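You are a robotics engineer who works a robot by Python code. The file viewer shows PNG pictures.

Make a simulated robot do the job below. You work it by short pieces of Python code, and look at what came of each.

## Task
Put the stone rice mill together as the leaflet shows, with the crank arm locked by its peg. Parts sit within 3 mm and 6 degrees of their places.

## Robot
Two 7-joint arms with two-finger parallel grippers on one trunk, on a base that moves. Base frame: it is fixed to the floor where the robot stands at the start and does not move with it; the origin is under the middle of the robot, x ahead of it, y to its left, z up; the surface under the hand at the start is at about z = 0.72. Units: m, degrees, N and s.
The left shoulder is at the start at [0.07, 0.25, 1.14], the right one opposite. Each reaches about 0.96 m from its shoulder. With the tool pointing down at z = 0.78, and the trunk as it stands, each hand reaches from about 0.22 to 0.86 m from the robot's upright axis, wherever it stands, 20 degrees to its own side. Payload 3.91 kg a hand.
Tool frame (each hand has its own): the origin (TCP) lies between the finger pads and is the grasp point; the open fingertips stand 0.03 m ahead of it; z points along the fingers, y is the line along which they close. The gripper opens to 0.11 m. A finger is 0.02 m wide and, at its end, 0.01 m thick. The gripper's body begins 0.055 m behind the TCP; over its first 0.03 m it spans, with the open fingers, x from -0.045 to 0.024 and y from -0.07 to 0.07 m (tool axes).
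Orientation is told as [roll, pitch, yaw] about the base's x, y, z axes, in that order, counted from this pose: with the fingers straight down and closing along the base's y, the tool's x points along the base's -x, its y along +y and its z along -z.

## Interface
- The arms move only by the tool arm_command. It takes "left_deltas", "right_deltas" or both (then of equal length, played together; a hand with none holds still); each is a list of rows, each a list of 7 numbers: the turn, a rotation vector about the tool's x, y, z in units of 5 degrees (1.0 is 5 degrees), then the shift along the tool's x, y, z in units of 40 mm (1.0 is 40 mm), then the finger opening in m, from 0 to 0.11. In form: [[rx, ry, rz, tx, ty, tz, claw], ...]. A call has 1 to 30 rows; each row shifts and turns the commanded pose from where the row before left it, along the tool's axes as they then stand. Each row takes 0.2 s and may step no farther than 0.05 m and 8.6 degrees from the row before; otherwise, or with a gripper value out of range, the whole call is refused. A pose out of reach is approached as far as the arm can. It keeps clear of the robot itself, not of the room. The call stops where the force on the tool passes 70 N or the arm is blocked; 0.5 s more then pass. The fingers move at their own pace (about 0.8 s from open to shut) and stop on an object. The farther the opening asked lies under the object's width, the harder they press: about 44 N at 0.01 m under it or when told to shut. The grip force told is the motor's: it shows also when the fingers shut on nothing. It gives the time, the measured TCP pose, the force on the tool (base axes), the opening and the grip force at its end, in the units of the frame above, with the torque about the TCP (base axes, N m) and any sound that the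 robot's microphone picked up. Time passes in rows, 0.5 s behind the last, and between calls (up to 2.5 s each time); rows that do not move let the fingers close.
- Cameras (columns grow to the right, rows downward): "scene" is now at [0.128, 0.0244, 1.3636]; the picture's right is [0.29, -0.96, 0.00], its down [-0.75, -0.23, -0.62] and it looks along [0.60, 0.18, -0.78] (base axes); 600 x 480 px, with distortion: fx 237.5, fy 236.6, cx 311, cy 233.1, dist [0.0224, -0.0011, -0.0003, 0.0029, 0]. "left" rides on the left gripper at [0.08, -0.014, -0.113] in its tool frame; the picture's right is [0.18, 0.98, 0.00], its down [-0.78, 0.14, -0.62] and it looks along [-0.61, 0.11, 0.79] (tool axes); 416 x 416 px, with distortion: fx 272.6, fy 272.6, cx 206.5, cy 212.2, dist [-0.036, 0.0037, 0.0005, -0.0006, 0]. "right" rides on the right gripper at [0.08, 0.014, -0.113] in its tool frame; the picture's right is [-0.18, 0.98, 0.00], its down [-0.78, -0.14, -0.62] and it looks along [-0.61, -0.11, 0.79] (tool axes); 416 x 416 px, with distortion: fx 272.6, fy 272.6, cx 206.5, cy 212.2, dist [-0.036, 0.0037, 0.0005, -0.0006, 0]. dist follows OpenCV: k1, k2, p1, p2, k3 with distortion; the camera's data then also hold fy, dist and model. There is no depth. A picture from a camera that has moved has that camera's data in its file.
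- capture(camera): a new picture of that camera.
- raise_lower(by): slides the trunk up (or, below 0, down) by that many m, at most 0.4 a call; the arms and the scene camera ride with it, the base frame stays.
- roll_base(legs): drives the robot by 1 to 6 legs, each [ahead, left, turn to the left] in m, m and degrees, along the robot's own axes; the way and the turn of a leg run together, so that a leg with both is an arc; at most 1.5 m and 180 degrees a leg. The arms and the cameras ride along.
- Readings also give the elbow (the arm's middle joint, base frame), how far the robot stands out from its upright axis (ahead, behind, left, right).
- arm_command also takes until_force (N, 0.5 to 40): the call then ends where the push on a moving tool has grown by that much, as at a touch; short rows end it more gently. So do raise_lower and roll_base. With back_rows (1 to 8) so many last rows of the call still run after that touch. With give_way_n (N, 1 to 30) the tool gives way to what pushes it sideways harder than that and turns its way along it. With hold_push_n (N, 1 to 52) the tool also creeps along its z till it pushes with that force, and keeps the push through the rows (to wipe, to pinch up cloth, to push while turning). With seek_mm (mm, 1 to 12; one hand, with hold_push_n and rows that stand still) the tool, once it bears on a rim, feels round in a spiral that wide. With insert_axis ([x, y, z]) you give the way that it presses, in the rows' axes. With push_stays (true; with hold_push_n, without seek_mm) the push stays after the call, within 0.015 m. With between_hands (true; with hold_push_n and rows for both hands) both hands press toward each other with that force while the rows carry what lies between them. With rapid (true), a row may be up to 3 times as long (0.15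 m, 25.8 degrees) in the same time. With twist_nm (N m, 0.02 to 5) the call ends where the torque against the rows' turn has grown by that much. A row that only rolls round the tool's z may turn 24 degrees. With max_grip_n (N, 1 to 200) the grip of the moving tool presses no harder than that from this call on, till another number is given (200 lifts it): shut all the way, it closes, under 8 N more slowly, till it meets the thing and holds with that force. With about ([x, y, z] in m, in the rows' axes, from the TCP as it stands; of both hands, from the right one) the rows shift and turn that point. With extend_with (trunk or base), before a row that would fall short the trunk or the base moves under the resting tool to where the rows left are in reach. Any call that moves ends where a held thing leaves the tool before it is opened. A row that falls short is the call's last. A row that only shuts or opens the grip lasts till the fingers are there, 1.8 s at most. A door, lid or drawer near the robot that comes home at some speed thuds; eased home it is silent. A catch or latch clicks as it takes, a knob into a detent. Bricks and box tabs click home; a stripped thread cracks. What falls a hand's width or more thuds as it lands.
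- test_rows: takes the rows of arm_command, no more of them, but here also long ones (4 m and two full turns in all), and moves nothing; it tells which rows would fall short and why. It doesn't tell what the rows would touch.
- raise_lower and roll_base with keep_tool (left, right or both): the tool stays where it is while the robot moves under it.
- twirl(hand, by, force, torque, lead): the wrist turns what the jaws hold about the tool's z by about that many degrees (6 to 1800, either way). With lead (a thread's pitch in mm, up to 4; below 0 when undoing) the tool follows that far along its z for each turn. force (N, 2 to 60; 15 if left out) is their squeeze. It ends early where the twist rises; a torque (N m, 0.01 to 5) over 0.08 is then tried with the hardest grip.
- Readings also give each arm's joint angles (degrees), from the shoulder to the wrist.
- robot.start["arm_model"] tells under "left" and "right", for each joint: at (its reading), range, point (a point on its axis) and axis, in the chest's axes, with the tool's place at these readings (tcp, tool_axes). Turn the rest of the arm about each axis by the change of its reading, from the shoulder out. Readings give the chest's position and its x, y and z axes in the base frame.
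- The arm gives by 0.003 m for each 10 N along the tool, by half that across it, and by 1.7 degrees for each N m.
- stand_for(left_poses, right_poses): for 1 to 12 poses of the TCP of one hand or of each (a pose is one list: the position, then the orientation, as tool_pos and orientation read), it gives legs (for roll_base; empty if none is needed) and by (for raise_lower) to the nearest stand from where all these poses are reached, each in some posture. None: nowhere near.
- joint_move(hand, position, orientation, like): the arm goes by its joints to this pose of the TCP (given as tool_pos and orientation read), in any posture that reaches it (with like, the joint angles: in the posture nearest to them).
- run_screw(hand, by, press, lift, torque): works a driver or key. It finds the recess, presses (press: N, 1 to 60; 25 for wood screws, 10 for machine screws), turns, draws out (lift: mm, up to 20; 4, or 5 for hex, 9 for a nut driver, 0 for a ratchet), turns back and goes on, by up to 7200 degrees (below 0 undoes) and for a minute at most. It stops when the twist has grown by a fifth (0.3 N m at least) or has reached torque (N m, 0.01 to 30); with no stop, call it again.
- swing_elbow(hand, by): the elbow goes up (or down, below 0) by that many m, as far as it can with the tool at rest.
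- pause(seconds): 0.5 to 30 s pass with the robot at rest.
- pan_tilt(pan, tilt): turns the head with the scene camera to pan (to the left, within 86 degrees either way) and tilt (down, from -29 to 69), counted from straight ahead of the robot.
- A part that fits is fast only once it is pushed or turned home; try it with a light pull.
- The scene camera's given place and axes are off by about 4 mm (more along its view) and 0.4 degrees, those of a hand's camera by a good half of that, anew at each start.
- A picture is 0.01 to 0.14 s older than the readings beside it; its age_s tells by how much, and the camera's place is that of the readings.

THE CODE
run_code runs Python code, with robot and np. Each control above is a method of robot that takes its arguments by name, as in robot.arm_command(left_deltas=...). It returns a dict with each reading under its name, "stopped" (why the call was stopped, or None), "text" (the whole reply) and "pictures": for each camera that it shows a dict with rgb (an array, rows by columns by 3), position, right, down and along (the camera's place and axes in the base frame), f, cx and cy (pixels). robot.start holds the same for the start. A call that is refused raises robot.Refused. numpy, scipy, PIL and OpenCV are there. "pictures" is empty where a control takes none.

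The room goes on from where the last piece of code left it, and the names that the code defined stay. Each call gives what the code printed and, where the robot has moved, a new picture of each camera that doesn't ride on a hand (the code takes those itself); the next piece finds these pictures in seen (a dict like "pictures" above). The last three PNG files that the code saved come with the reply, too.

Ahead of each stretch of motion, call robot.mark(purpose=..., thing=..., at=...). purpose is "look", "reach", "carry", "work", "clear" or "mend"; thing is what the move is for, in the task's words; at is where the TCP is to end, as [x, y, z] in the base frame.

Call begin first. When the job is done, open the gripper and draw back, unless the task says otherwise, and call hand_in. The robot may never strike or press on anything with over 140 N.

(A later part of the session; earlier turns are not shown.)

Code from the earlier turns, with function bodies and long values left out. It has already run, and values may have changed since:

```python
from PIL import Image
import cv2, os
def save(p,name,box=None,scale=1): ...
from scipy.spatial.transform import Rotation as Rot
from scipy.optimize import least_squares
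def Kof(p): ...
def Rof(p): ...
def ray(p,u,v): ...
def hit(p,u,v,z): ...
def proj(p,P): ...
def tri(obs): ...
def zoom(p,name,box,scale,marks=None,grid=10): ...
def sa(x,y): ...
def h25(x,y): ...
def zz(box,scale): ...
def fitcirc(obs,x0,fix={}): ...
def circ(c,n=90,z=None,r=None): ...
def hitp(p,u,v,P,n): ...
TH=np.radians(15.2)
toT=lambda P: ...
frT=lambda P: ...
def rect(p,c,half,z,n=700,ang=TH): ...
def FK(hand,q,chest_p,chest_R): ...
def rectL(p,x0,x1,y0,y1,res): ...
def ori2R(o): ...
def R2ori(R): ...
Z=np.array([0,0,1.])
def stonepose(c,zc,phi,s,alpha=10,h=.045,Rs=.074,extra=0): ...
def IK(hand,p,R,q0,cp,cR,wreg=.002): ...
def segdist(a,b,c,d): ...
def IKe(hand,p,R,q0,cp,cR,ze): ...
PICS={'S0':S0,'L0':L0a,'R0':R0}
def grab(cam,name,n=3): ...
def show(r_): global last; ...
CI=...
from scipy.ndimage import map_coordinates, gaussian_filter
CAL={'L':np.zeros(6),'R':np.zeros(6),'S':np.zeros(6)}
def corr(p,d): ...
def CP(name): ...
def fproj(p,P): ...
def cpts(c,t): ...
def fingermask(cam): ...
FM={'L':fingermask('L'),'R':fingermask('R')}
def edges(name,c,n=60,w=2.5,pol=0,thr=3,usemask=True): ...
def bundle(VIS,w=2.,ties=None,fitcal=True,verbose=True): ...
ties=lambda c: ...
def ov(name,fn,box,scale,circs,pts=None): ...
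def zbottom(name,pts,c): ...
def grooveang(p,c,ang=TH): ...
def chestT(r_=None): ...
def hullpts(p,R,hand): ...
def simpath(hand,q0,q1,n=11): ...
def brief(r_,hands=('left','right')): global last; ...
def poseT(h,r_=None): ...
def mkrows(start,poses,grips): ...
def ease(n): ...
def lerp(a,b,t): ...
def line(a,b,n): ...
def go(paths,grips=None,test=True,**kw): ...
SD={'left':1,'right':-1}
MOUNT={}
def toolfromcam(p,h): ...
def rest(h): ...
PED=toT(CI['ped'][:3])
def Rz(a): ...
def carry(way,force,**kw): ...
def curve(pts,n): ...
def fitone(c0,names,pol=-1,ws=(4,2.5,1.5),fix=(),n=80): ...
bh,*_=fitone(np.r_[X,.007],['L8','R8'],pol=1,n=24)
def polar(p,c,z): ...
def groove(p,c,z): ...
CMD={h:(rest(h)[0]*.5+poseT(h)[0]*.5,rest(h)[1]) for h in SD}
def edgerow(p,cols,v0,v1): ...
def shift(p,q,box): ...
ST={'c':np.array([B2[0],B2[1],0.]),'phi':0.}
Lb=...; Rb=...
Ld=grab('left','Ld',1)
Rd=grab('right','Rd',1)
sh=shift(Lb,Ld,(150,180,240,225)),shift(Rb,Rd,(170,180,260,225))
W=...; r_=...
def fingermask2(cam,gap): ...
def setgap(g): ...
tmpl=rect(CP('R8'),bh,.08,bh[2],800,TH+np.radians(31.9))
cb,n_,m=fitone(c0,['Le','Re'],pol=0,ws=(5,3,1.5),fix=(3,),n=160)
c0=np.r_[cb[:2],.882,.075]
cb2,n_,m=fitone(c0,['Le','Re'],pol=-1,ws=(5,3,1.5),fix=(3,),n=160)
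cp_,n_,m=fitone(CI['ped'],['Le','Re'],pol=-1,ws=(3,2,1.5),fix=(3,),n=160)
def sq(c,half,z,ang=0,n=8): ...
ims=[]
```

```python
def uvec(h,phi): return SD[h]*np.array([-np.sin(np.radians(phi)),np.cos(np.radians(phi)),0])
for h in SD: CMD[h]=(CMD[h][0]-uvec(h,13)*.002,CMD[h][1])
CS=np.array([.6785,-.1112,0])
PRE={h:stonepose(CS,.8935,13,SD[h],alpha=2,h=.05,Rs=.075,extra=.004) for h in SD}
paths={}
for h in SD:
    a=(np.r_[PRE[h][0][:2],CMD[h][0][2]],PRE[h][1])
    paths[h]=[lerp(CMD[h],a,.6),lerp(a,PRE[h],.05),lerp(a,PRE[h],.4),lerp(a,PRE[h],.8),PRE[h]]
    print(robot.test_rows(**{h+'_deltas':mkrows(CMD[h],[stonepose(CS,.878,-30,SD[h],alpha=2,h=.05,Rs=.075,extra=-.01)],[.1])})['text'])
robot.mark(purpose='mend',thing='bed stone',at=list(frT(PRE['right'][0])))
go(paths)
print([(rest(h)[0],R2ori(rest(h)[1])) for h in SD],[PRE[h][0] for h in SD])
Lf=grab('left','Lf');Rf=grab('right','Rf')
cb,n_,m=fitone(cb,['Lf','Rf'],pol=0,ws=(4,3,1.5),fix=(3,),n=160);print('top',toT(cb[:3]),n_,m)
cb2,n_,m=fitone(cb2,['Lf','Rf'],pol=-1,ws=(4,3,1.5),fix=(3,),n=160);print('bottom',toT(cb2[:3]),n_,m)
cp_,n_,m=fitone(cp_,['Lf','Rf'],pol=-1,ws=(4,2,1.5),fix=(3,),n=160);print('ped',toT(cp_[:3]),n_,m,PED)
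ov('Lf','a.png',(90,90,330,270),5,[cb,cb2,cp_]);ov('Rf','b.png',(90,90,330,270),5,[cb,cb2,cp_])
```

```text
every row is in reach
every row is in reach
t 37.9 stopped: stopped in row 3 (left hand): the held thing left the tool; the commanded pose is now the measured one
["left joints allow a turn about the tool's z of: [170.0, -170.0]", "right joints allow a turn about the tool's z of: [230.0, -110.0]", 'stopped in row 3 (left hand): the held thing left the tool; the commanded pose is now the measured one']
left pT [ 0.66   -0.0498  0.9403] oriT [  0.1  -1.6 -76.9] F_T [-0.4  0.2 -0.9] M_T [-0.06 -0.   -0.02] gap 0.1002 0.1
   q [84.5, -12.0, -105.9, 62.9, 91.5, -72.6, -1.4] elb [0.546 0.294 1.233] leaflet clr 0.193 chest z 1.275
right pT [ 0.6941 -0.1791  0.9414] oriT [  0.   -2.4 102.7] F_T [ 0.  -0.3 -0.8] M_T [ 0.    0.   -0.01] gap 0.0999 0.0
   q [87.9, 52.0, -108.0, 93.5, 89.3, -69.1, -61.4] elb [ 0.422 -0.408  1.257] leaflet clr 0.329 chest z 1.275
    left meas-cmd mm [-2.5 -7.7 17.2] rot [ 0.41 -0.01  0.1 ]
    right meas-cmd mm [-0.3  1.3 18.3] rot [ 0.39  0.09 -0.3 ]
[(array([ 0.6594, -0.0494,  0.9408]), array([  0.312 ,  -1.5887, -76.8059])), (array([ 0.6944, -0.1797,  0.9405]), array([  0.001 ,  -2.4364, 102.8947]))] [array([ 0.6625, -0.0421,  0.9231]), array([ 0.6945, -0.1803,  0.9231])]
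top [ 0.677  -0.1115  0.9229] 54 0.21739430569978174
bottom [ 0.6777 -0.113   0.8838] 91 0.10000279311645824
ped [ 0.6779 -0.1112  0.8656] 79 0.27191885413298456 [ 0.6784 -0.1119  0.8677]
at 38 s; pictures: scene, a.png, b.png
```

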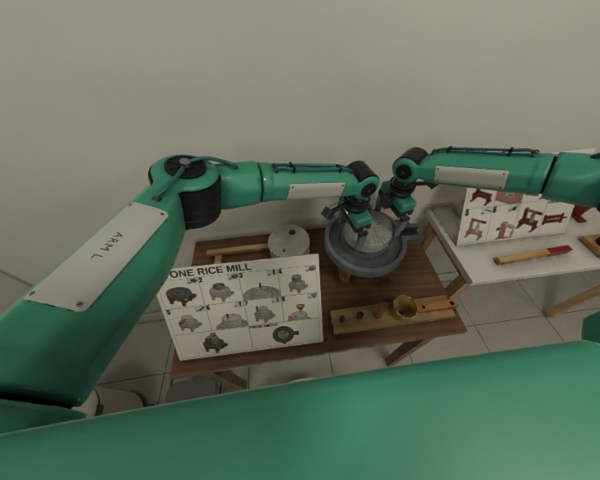

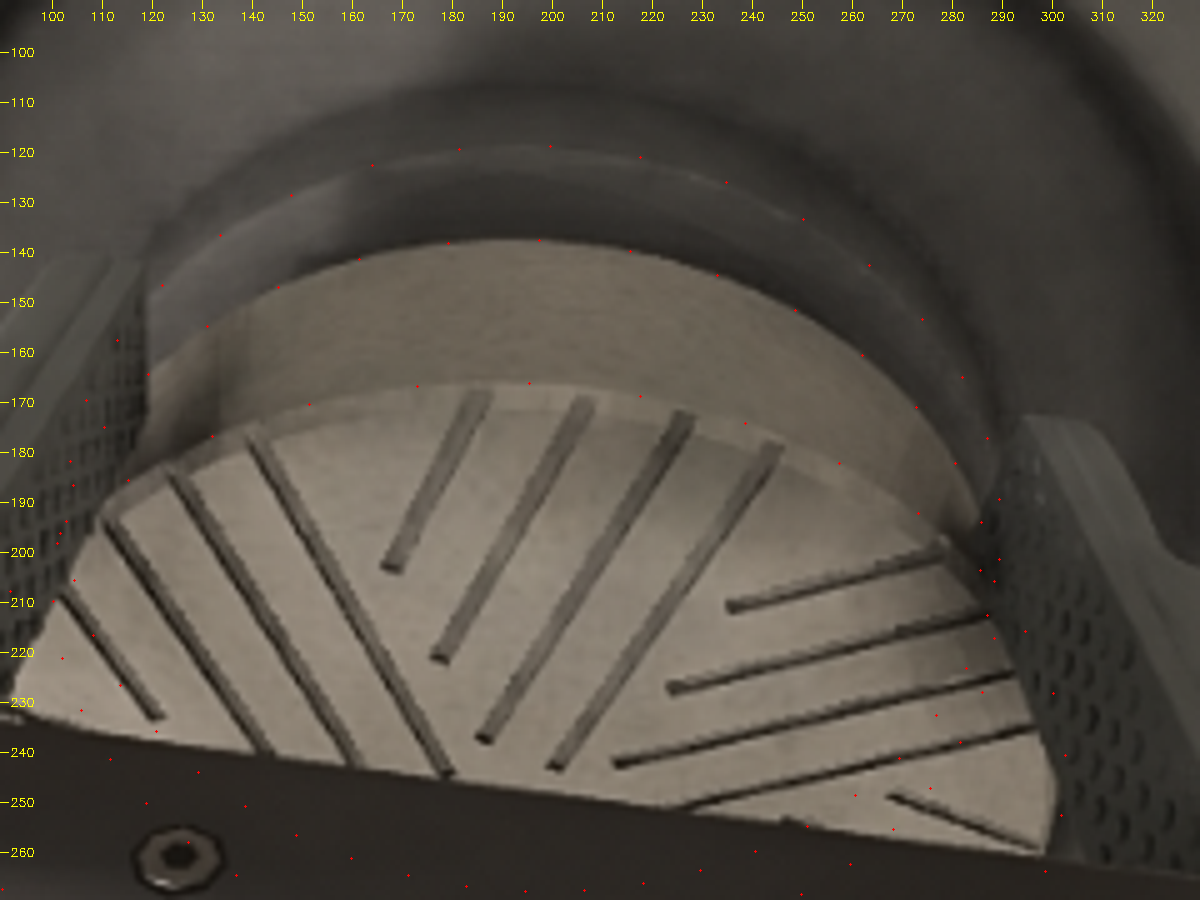

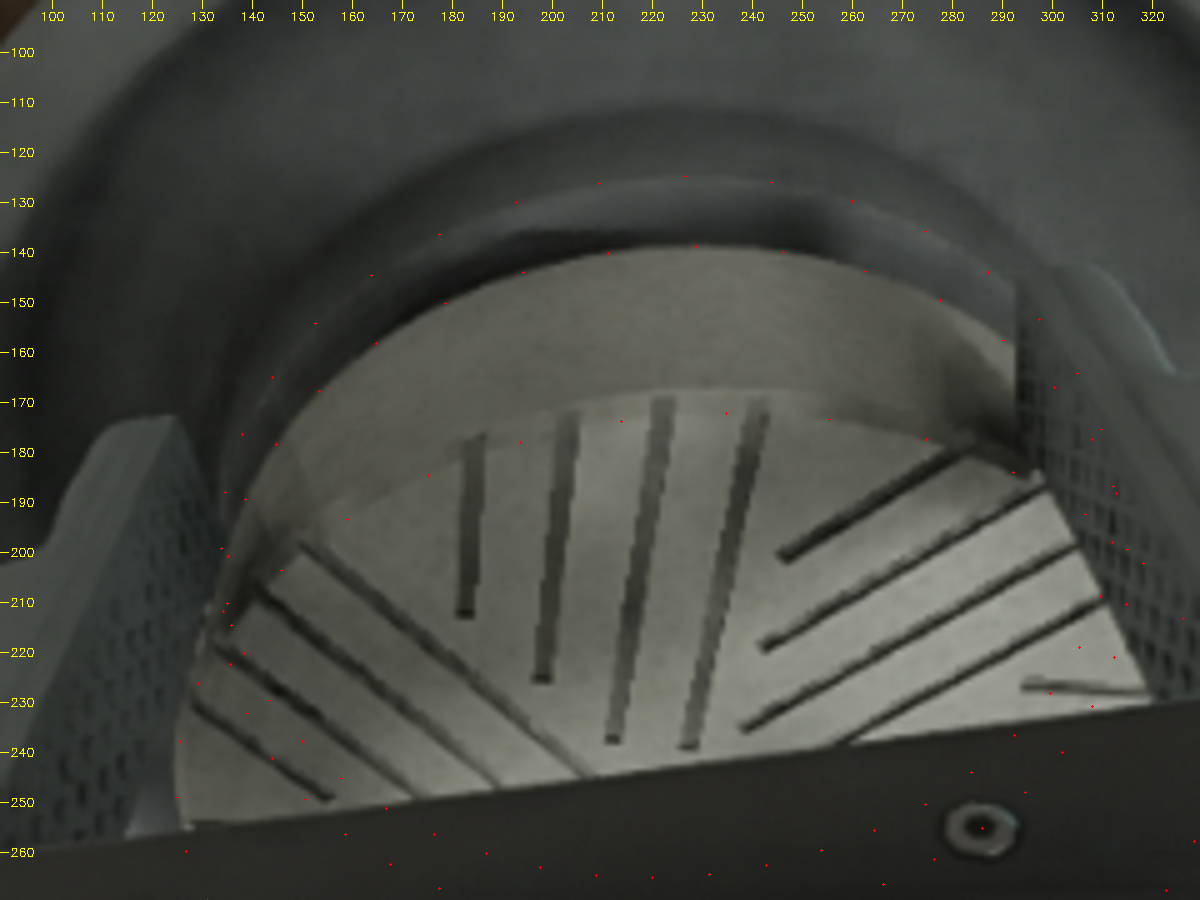

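```python
CMD={h:(rest(h)[0]*.5+poseT(h)[0]*.5,rest(h)[1]) for h in SD}
CS=np.array([.6782,-.1116,0])
PRE={h:stonepose(CS,.8925,13,SD[h],alpha=4,h=.05,Rs=.075,extra=.003) for h in SD}
paths={}
for h in SD:
    a=(np.r_[PRE[h][0][:2],CMD[h][0][2]-.004],PRE[h][1])
    paths[h]=[a,lerp(a,PRE[h],.6),PRE[h]]
robot.mark(purpose='mend',thing='bed stone',at=list(frT(PRE['right'][0])))
go(paths)
print([(rest(h)[0],R2ori(rest(h)[1])) for h in SD],[PRE[h][0] for h in SD])
r_=go({h:[CMD[h]]*7 for h in SD},hold_push_n=45,between_hands=True)
print([(rest(h)[0],R2ori(rest(h)[1])) for h in SD])
Lg=grab('left','Lg');Rg=grab('right','Rg');Sg=grab('scene','Sg')
ov('Sg','a.png',(290,140,450,300),7,[])
Image.fromarray(np.hstack([cv2.resize(p['rgb'][100:280,60:360],None,fx=2.5,fy=2.5,interpolation=cv2.INTER_CUBIC) for p in(Lg,Rg)])).save('b.png')
```

```text
t 39.7 stopped: None
["left joints allow a turn about the tool's z of: [170.0, -170.0]", "right joints allow a turn about the tool's z of: [230.0, -100.0]"]
left pT [ 0.663  -0.0407  0.9207] oriT [  0.1  -4.2 -76.9] F_T [ 0.4 -0.2 -0.1] M_T [-0.02  0.01 -0.02] gap 0.1002 0.1
   q [82.5, -9.8, -106.1, 64.4, 89.6, -69.1, -1.6] elb [0.546 0.308 1.219] leaflet clr 0.174 chest z 1.275
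right pT [ 0.6937 -0.1807  0.925 ] oriT [  0.4  -4.  103.4] F_T [ 1.  -4.4  7.2] M_T [-0.03  0.33  0.2 ] gap 0.1 0.1
   q [85.8, 51.8, -107.5, 91.6, 90.4, -67.8, -64.0] elb [ 0.42  -0.407  1.248] leaflet clr 0.329 chest z 1.275
    left meas-cmd mm [ 0.8  1.8 -1. ] rot [-0.17 -0.14  0.11]
    right meas-cmd mm [-0.5  0.1  3.3] rot [-0.09  0.39  0.43]
[(array([ 0.6623, -0.0406,  0.9207]), array([ -0.0024,  -4.1422, -76.875 ])), (array([ 0.6951, -0.1816,  0.9248]), array([  0.6115,  -3.9329, 103.394 ]))] [array([ 0.6622, -0.0424,  0.9217]), array([ 0.6942, -0.1808,  0.9217])]
t 41.2 stopped: None
["left joints allow a turn about the tool's z of: [160.0, -140.0]", "right joints allow a turn about the tool's z of: [140.0, -110.0]"]
left pT [ 0.6651 -0.049   0.9155] oriT [ -0.2  -1.2 -78.5] F_T [-15.   36.7  -1.9] M_T [ 1.21  0.33 -0.96] gap 0.1015 6.8
   q [81.5, -13.1, -106.1, 58.8, 90.4, -72.3, -5.5] elb [0.539 0.287 1.214] leaflet clr 0.174 chest z 1.276
right pT [ 0.6945 -0.1756  0.9294] oriT [  0.9  -2.  103.4] F_T [ 10.2 -45.2  18.5] M_T [-0.89  0.57  0.63] gap 0.1024 10.3
   q [86.4, 50.7, -107.6, 92.2, 88.8, -69.7, -61.8] elb [ 0.426 -0.401  1.251] leaflet clr 0.32 chest z 1.276
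    left meas-cmd mm [ 2.9 -6.6 -6.2] rot [ 2.69  0.79 -1.51]
    right meas-cmd mm [0.4 5.1 7.7] rot [-2.15  0.42  0.45]
[(array([ 0.6648, -0.0494,  0.9179]), array([ -0.3229,  -1.1493, -78.4532])), (array([ 0.6942, -0.1758,  0.9305]), array([  1.0001,  -1.8623, 103.5291]))]
at 41 s; pictures: scene, a.png, b.png
```

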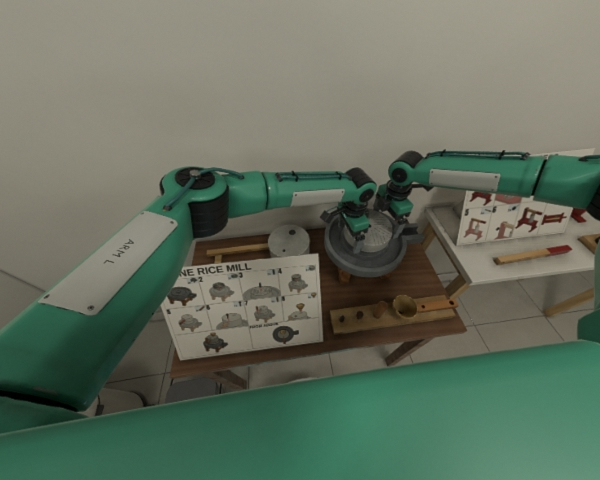

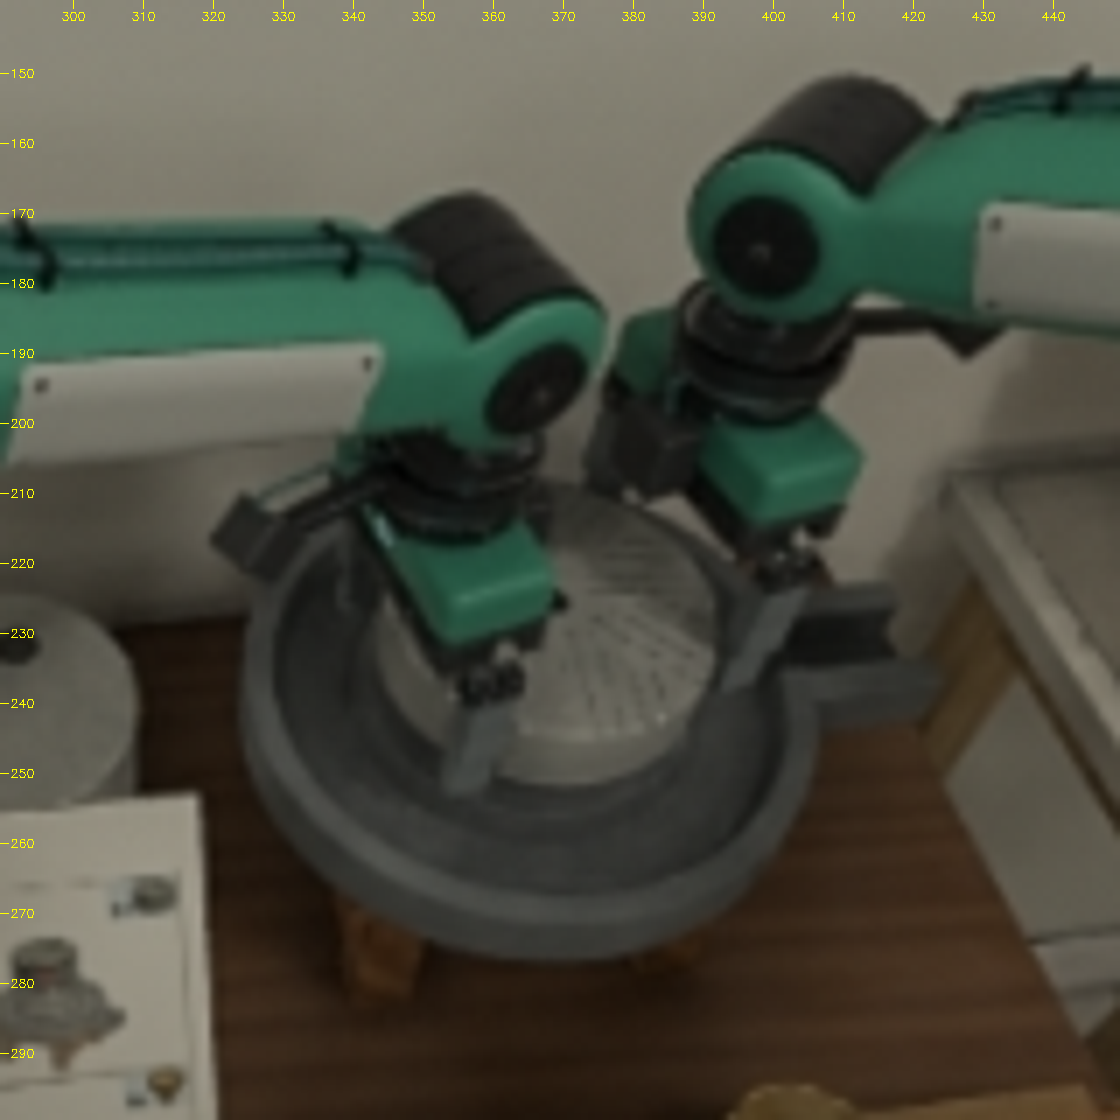

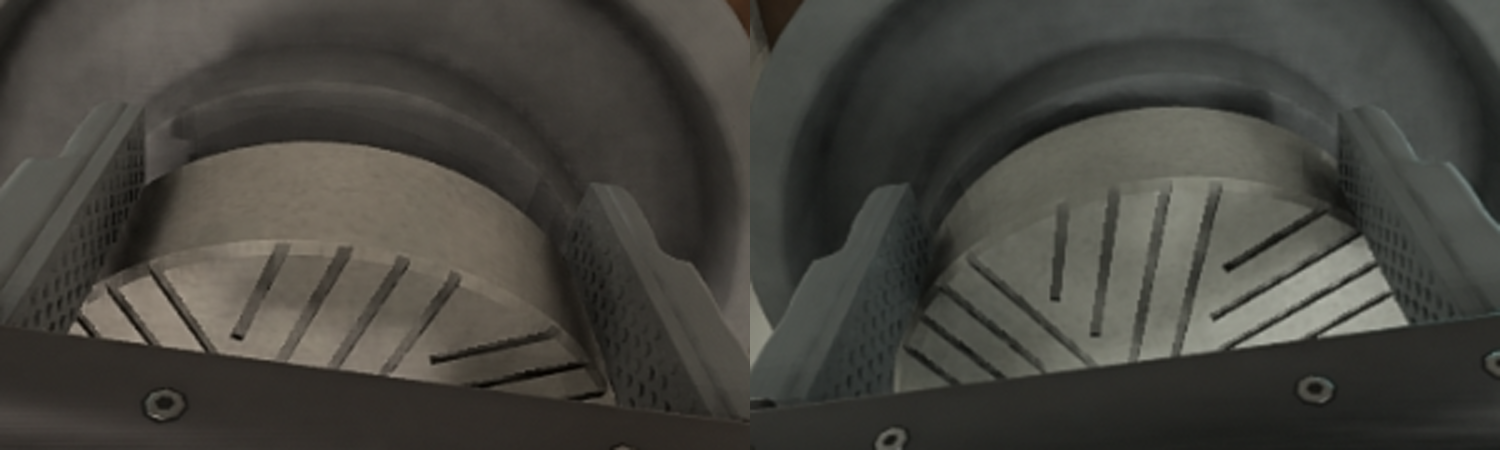

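```python
def ring(x,dz,r,t):
    "x: centre (table frame) of the top edge, tilt about d and l (rad)"
    Rr=Rot.from_rotvec([x[3],x[4],0]).as_matrix()
    return frT(x[:3]+np.c_[r*np.cos(t),r*np.sin(t),np.full(len(t),dz)]@Rr.T)
def edges2(name,fn,tt,w,pol,thr=2.):
    p=CP(name);g=gaussian_filter(p['rgb'].astype(float).mean(2),.6);uv=fproj(p,fn(tt,1));tg=fproj(p,fn(tt+.01,1))-uv
    nr=np.c_[tg[:,1],-tg[:,0]];nr/=np.linalg.norm(nr,axis=1)[:,None];nr*=np.sign(((fproj(p,fn(tt,1.01))-uv)*nr).sum(1))[:,None]
    s=np.arange(-w,w+.01,.1);out=[];H,W=g.shape
    for i in range(len(tt)):
        u,v=uv[i]
        if not(3<u<W-4 and 3<v<H-4) or (name[0] in FM and not FM[name[0]][int(v),int(u)]):continue
        pr=lambda o:map_coordinates(g,[v+(s+o)*nr[i,1],u+(s+o)*nr[i,0]],order=1,mode='nearest')
        d=pr(.5)-pr(-.5);d=np.abs(d) if pol==0 else d*pol;k=d.argmax()
        if 0<k<len(s)-1 and d[k]>thr: out.append((tt[i],*(uv[i]+s[k]*nr[i]),*nr[i]))
    return np.array(out).reshape(-1,5)
def facing(name,c,half=70,n=60):
    v=toT(CP(name)['position'])[:2]-c[:2];a=np.arctan2(v[1],v[0]);return a+np.radians(np.linspace(-half,half,n))
def nearedge(name,c,r,z0,pol,half=35,w=(8,3,1.5),free=(2,)):
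    "height (and more) of a circle's near edge seen in one picture"
    x=np.r_[c[:2],z0,0,0];tt=facing(name,x,half);p=CP(name);free=list(free)
    for ww in w:
        e=edges2(name,lambda t,k:ring(x,0,r*k,t),tt,ww,pol)
        def res(y):
            xx=x.copy();xx[free]=y;return ((fproj(p,ring(xx,0,r,e[:,0]))-e[:,1:3])*e[:,3:5]).sum(1)
        s=least_squares(res,x[free],loss='cauchy',f_scale=.5,x_scale=.001);x[free]=s.x
    return x[:3].round(4),len(e)
for a in 'efg':
    for c in 'LR':
        print(a,c,'bottom',nearedge(c+a,CS,.075,.886,-1),'ped',nearedge(c+a,CS,.079,.868,-1,w=(5,2,1.5)),'top',nearedge(c+a,CS,.075,.923,-1,w=(8,3,1.5)))
ov('Lg','a.png',(90,90,330,270),5,[cb,cb2,cp_]);ov('Rg','b.png',(90,90,330,270),5,[cb,cb2,cp_])
```

```text
e L bottom (array([ 0.6782, -0.1116,  0.8857]), 60) ped (array([ 0.6782, -0.1116,  0.8694]), 51) top (array([ 0.6782, -0.1116,  0.9216]), 49)
e R bottom (array([ 0.6782, -0.1116,  0.8904]), 59) ped (array([ 0.6782, -0.1116,  0.8711]), 59) top (array([ 0.6782, -0.1116,  0.9252]), 45)
f L bottom (array([ 0.6782, -0.1116,  0.8862]), 60) ped (array([ 0.6782, -0.1116,  0.8646]), 58) top (array([ 0.6782, -0.1116,  0.9217]), 55)
f R bottom (array([ 0.6782, -0.1116,  0.8811]), 60) ped (array([ 0.6782, -0.1116,  0.8669]), 54) top (array([ 0.6782, -0.1116,  0.9234]), 39)
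g L bottom (array([ 0.6782, -0.1116,  0.8914]), 55) ped (array([ 0.6782, -0.1116,  0.8673]), 56) top (array([ 0.6782, -0.1116,  0.9276]), 37)
g R bottom (array([ 0.6782, -0.1116,  0.8831]), 60) ped (array([ 0.6782, -0.1116,  0.8707]), 46) top (array([ 0.6782, -0.1116,  0.9229]), 36)
at 41 s; pictures: a.png, b.png
```

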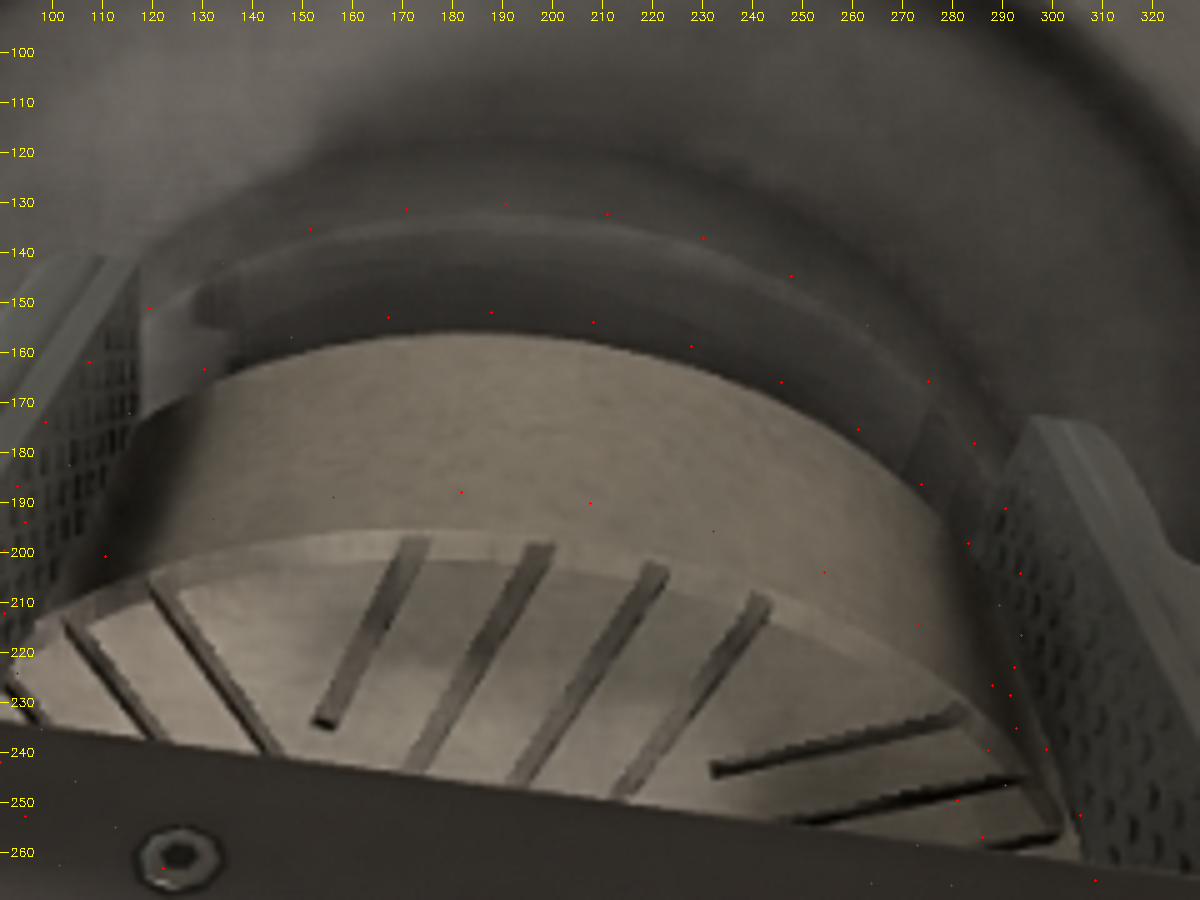

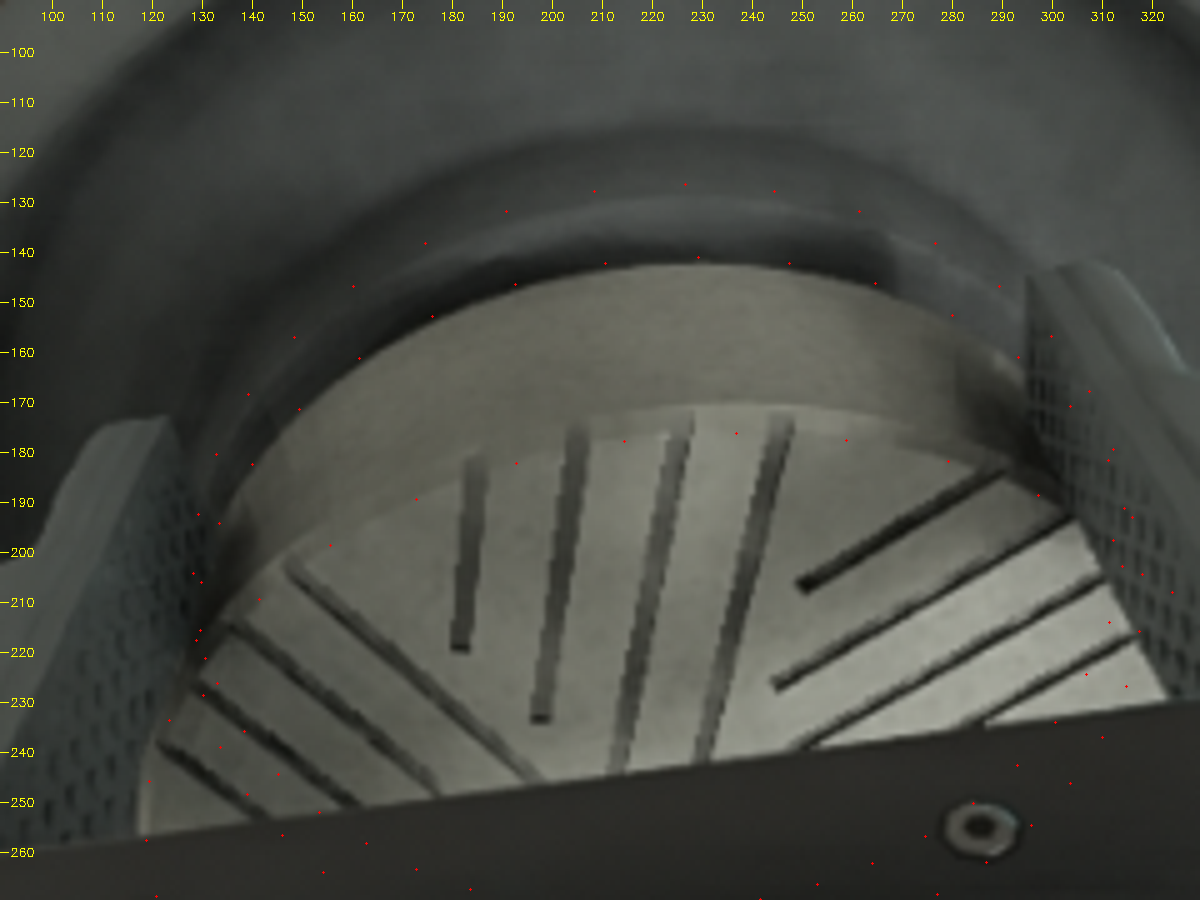

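```python
for h in SD: CMD[h]=(PRE[h][0]-uvec(h,13)*.009,PRE[h][1])
ST={'c':CS.copy(),'phi':13.}
def carry(way,force,dz=None,**kw):
    paths={h:[] for h in SD}
    for i,(c,ph) in enumerate(way):
        Rr=Rz(ph-ST['phi'])
        for h in SD:
            e=0 if dz is None else dz[h]*min(1,(i+1)/min(3,len(way)))
            paths[h].append((np.array(c)+Rr@(CMD[h][0]-ST['c'])+Z*e,Rr@CMD[h][1]))
    if force: kw.update(hold_push_n=force,between_hands=True)
    r_=go(paths,**kw)
    if r_ is None: return None
    if not r_['stopped']:
        for h in SD: CMD[h]=paths[h][-1]
        ST['c']=np.array(way[-1][0]);ST['phi']=way[-1][1]
    else: print('STOPPED; resync needed');ST['paths']=paths
    pl,pr=rest('left'),rest('right');v=pl[0]-pr[0]
    print('rest L',pl[0],R2ori(pl[1]).round(1),'R',pr[0],R2ori(pr[1]).round(1),'mid',(pl[0]+pr[0])/2,'sep',np.linalg.norm(v).round(4),'axis',np.degrees(np.arctan2(-v[0],v[1])).round(2))
    return r_
robot.mark(purpose='work',thing='bed stone',at=list(frT([.646,-.168,.925])))
way=[(CS+[0,0,.001],13)]*2+[(CS+[0,0,.001],13-42*t) for t in ease(14)]
r_=carry(way,24,dz={'left':-.001,'right':.006})
Lh=grab('left','Lh');Rh=grab('right','Rh');Sh=grab('scene','Sh')
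for c in 'LR': print(c,'bottom',nearedge(c+'h',CS,.075,.882,-1),'ped',nearedge(c+'h',CS,.079,.868,-1,w=(4,2,1.5)),'top',nearedge(c+'h',CS,.075,.92,-1,w=(10,3,1.5)))
ov('Lh','a.png',(90,90,330,270),5,[cb,cb2,CI['ped']]);ov('Rh','b.png',(90,90,330,270),5,[cb,cb2,CI['ped']])
Image.fromarray(np.hstack([rect(CP(k),CI['ped'],.08,.922,500) for k in('Lh','Rh','Sh')])).save('c.png')
```

```text
t 44.9 stopped: None
["left joints allow a turn about the tool's z of: [110.0, -150.0]", "right joints allow a turn about the tool's z of: [150.0, -160.0]"]
left pT [ 0.7126 -0.0546  0.9161] oriT [  -0.2   -2.2 -121. ] F_T [-3.7 28.7 -9.2] M_T [ 0.65 -0.35 -1.35] gap 0.1019 8.6
   q [78.7, -17.2, -102.1, 44.0, 90.5, -75.0, -58.9] elb [0.528 0.258 1.197] leaflet clr 0.182 chest z 1.274
right pT [ 0.6467 -0.1668  0.9271] oriT [ 0.  -2.1 60. ] F_T [ -4.8 -29.9   0.8] M_T [-0.43  0.5  -0.39] gap 0.1026 11.3
   q [84.3, 56.1, -106.0, 103.5, 81.9, -68.7, -10.8] elb [ 0.397 -0.427  1.243] leaflet clr 0.293 chest z 1.274
    left meas-cmd mm [ 4.4  2.8 -5.6] rot [ 1.66 -0.73 -2.01]
    right meas-cmd mm [-1.5 -1.  -1.6] rot [-1.65  0.94 -1.  ]
rest L [ 0.713  -0.0555  0.9165] [  -0.1   -2.1 -120.9] R [ 0.6457 -0.1665  0.9275] [ 0.1 -2.2 60. ] mid [ 0.6794 -0.111   0.922 ] sep 0.1303 axis -31.22
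L bottom (array([ 0.6782, -0.1116,  0.883 ]), 58) ped (array([ 0.6782, -0.1116,  0.8686]), 37) top (array([ 0.6782, -0.1116,  0.9196]), 35)
R bottom (array([ 0.6782, -0.1116,  0.8836]), 46) ped (array([ 0.6782, -0.1116,  0.8683]), 56) top (array([ 0.6782, -0.1116,  0.9178]), 29)
at 45 s; pictures: scene, a.png, b.png, c.png
```

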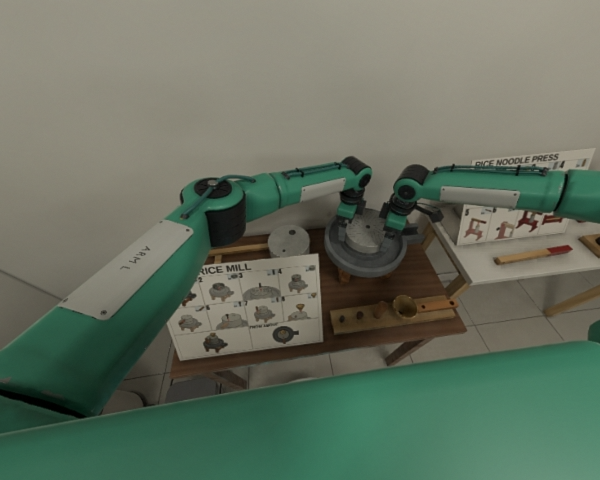

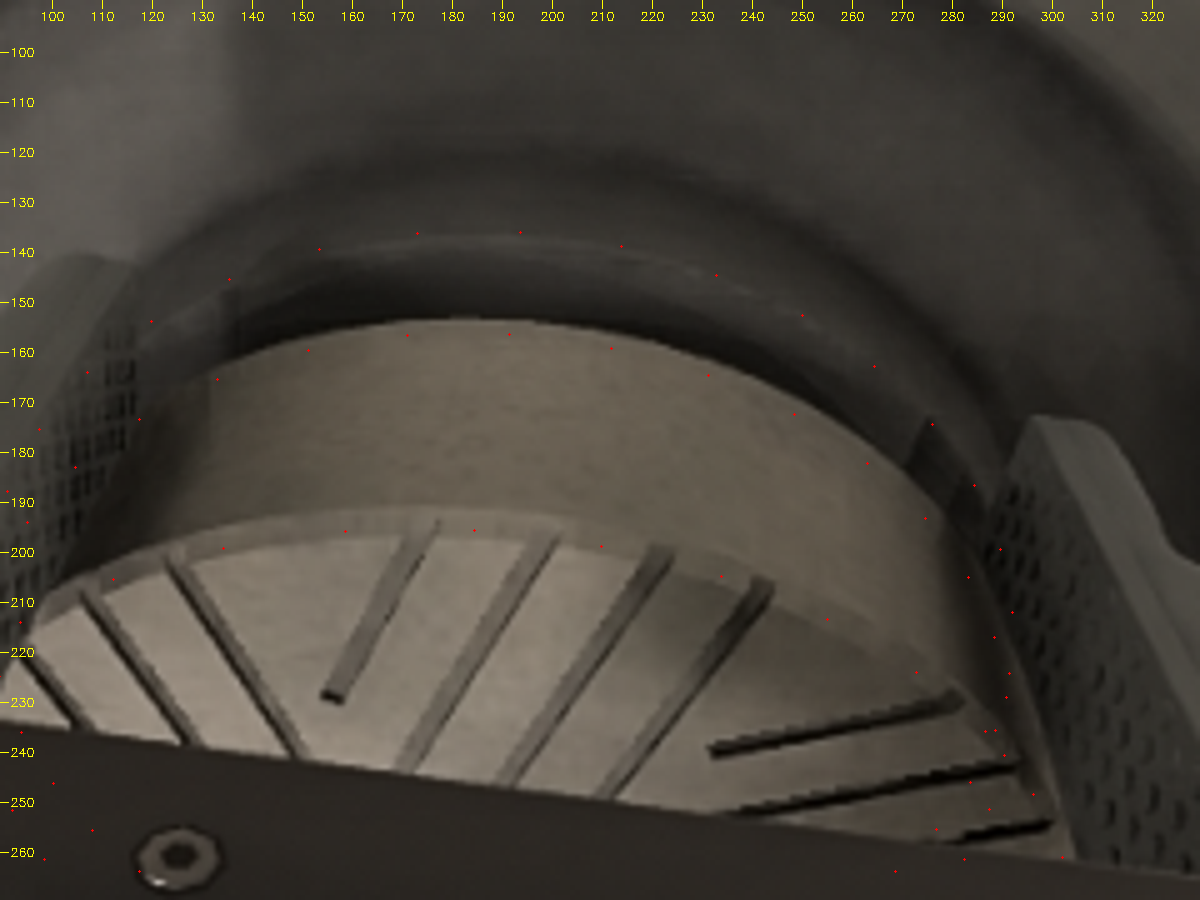

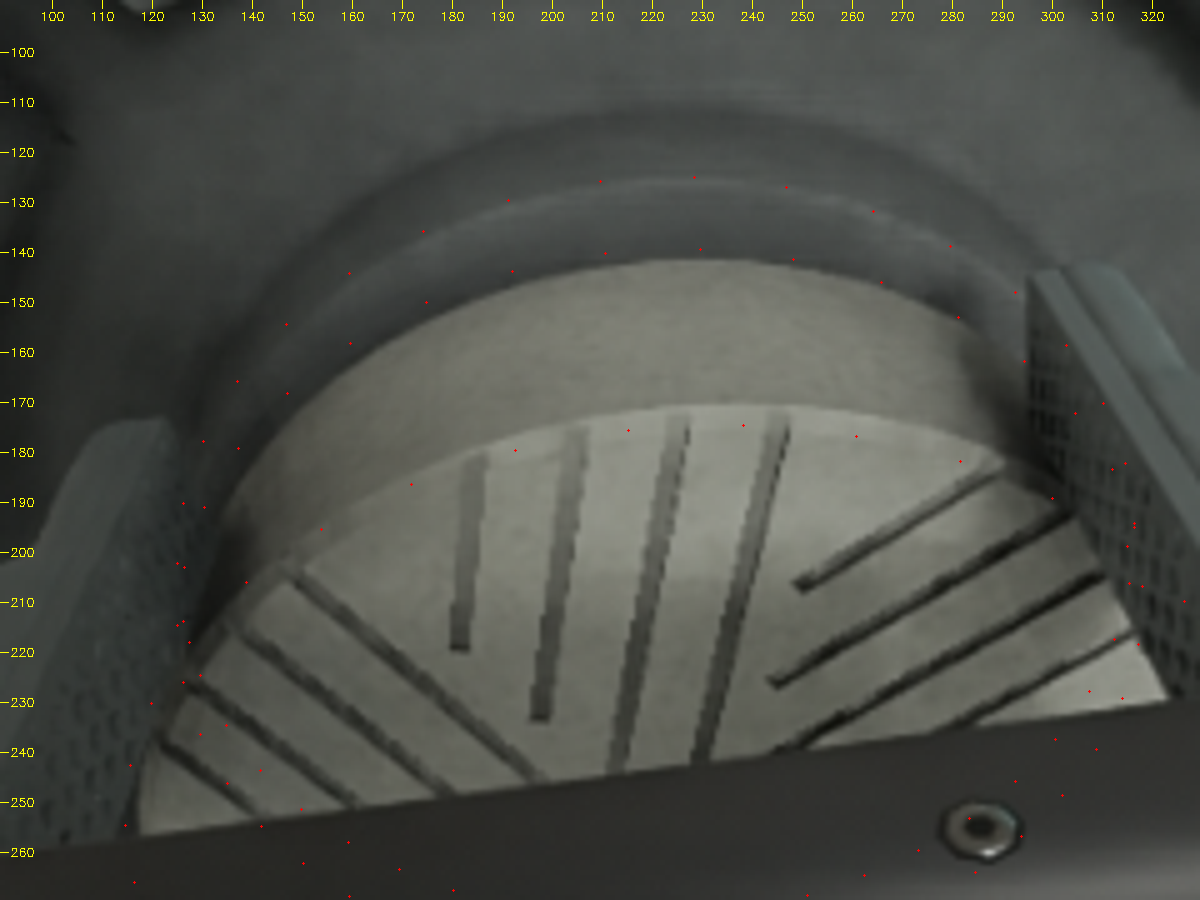

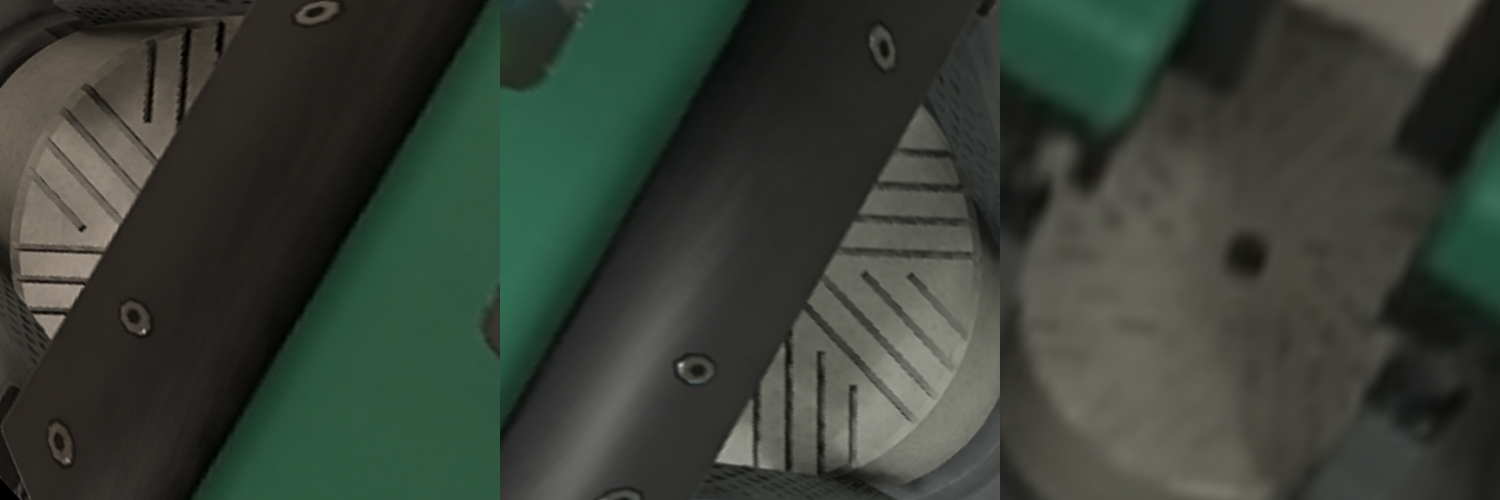

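```python
c1=ST['c']+[-.0015,0,0]
robot.mark(purpose='carry',thing='bed stone',at=list(frT([.646,-.168,.912])))
way=[(c1,-27.8),(c1+[0,0,-.002],-27.8),(c1+[0,0,-.005],-27.8),(c1+[0,0,-.008],-27.8),(c1+[0,0,-.010],-27.8)]
r_=carry(way,24)
Li=grab('left','Li');Ri=grab('right','Ri')
for c in 'LR': print(c,'bottom',nearedge(c+'i',CS,.075,.877,-1),'ped',nearedge(c+'i',CS,.079,.868,-1,w=(3,2,1.5)),'top',nearedge(c+'i',CS,.075,.913,-1,w=(10,3,1.5)))
ov('Li','a.png',(90,90,330,270),4,[cb,cb2,CI['ped']]);ov('Ri','b.png',(90,90,330,270),4,[cb,cb2,CI['ped']])
```

```text
t 46.3 stopped: None
["left joints allow a turn about the tool's z of: [110.0, -150.0]", "right joints allow a turn about the tool's z of: [150.0, -160.0]"]
left pT [ 0.7099 -0.0539  0.9073] oriT [  -0.2   -2.3 -119.5] F_T [-1.3 24.4 -8.4] M_T [ 0.61 -0.33 -1.01] gap 0.1016 6.9
   q [77.8, -17.3, -102.2, 43.4, 90.1, -74.6, -57.9] elb [0.526 0.258 1.191] leaflet clr 0.175 chest z 1.275
right pT [ 0.6458 -0.1663  0.9196] oriT [-0.5 -2.2 60.9] F_T [ -2.3 -24.5   3.1] M_T [-0.6   0.25 -0.62] gap 0.1024 9.2
   q [83.4, 55.8, -106.1, 103.2, 80.7, -67.6, -11.3] elb [ 0.398 -0.425  1.239] leaflet clr 0.288 chest z 1.275
    left meas-cmd mm [ 4.3  2.9 -4.4] rot [ 1.59 -0.64 -1.71]
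    right meas-cmd mm [-2.   0.1  0.9] rot [-1.82  0.42 -1.33]
rest L [ 0.7104 -0.0541  0.9094] [  -0.2   -2.3 -119.5] R [ 0.6471 -0.1657  0.9189] [-0.5 -2.3 60.9] mid [ 0.6788 -0.1099  0.9142] sep 0.1286 axis -29.56
L bottom (array([ 0.6782, -0.1116,  0.8721]), 60) ped (array([ 0.6782, -0.1116,  0.869 ]), 34) top (array([ 0.6782, -0.1116,  0.913 ]), 36)
R bottom (array([ 0.6782, -0.1116,  0.8739]), 60) ped (array([ 0.6782, -0.1116,  0.8685]), 58) top (array([ 0.6782, -0.1116,  0.9087]), 56)
at 46 s; pictures: scene, a.png, b.png
```

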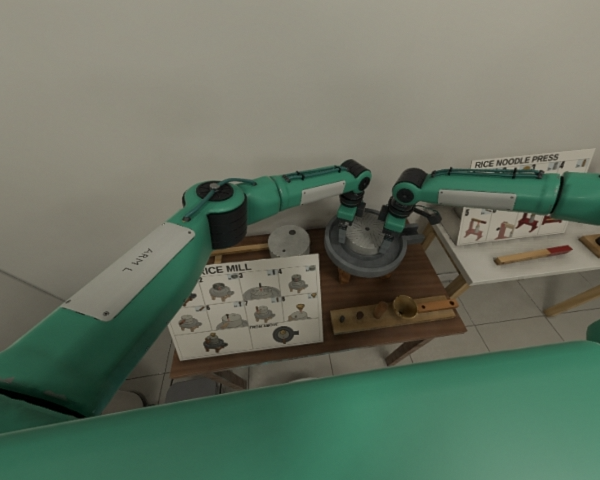

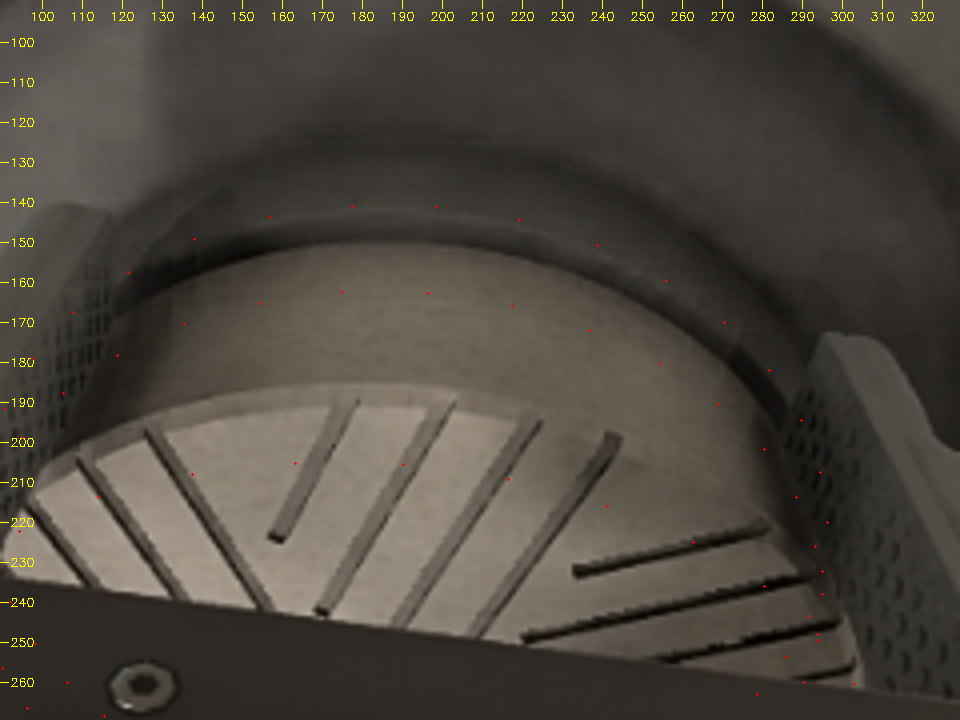

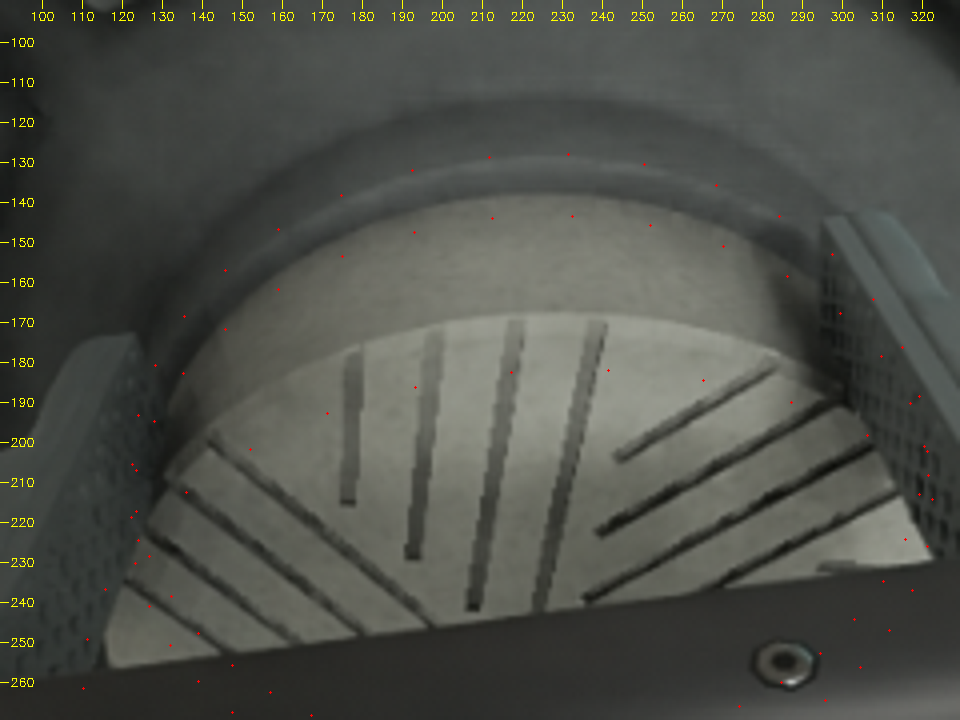

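```python
robot.mark(purpose='clear',thing='bed stone',at=list(frT([.60,-.17,1.0])))
paths={}
for h in SD:
    p,R=CMD[h];u=uvec(h,-27.8)
    a=(p+[0,0,-.003],R);b=(p+u*.02+[0,0,-.001],R)
    top=(p+u*.035+[0,0,.075],Rz(10)@R)
    paths[h]=[a,lerp(a,b,.35),lerp(a,b,.8)]+[lerp(b,top,t) for t in(.12,.4,.7,.92,1)]
go(paths,{h:[.10,.11] for h in SD})
setgap(.11)
Lj=grab('left','Lj');Rj=grab('right','Rj');Sj=grab('scene','Sj')
X0=np.r_[CI['ped'][:2],.908,.007]
bh3,*_=fitone(X0,['Lj','Rj','Sj'],pol=1,n=24,ws=(5,3,1.5));print('hole',toT(bh3[:3]),bh3[3],_)
bt3,*_=fitone(np.r_[bh3[:2],bh3[2]-.002,.075],['Lj','Rj','Sj'],fix=(3,));print('top',toT(bt3[:3]),_)
for c in 'LR': print(c,'bottom',nearedge(c+'j',CS,.075,.871,-1,w=(3,2,1.5)),'ped',nearedge(c+'j',CS,.079,.868,-1,w=(2,1.5)))
ov('Lj','a.png',(60,40,360,280),4,[bh3,bt3]);ov('Rj','b.png',(60,40,360,280),4,[bh3,bt3])
Image.fromarray(np.hstack([rect(CP(k),bh3,.085,bh3[2],500) for k in('Lj','Rj','Sj')])).save('c.png')
```

```text
t 49.0 stopped: None
["left joints allow a turn about the tool's z of: [120.0, -220.0]", "right joints allow a turn about the tool's z of: [190.0, -140.0]"]
left pT [ 0.725  -0.0334  0.9867] oriT [   0.2   -3.9 -107.7] F_T [-0.4 -0.5 -0.4] M_T [ 0.01  0.02 -0.01] gap 0.1098 0.2
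   q [84.5, -11.3, -98.0, 52.5, 92.3, -78.0, -43.9] elb [0.547 0.299 1.236] leaflet clr 0.24 chest z 1.275
right pT [ 0.6318 -0.1863  0.9951] oriT [ 0.  -4.  72.4] F_T [ 0.2 -0.5  0.5] M_T [0.   0.01 0.02] gap 0.11 0.1
   q [88.7, 62.5, -101.9, 108.6, 86.7, -74.1, -26.1] elb [ 0.363 -0.449  1.265] leaflet clr 0.345 chest z 1.275
    left meas-cmd mm [ 3.1 -7.5 -0. ] rot [ 0.03 -0.22  0.11]
    right meas-cmd mm [ 0.3 11.1  1.4] rot [-0.   0.   0.2]
hole [ 0.6785 -0.1112  0.9104] 0.007086323325105267 [72, np.float64(0.19157289179907172)]
top [ 0.6783 -0.1112  0.9086] [155, np.float64(0.27908112406771296)]
L bottom (array([ 0.6782, -0.1116,  0.8729]), 60) ped (array([ 0.6782, -0.1116,  0.8686]), 56)
R bottom (array([ 0.6782, -0.1116,  0.8749]), 60) ped (array([ 0.6782, -0.1116,  0.8691]), 60)
at 49 s; pictures: scene, a.png, b.png, c.png
```

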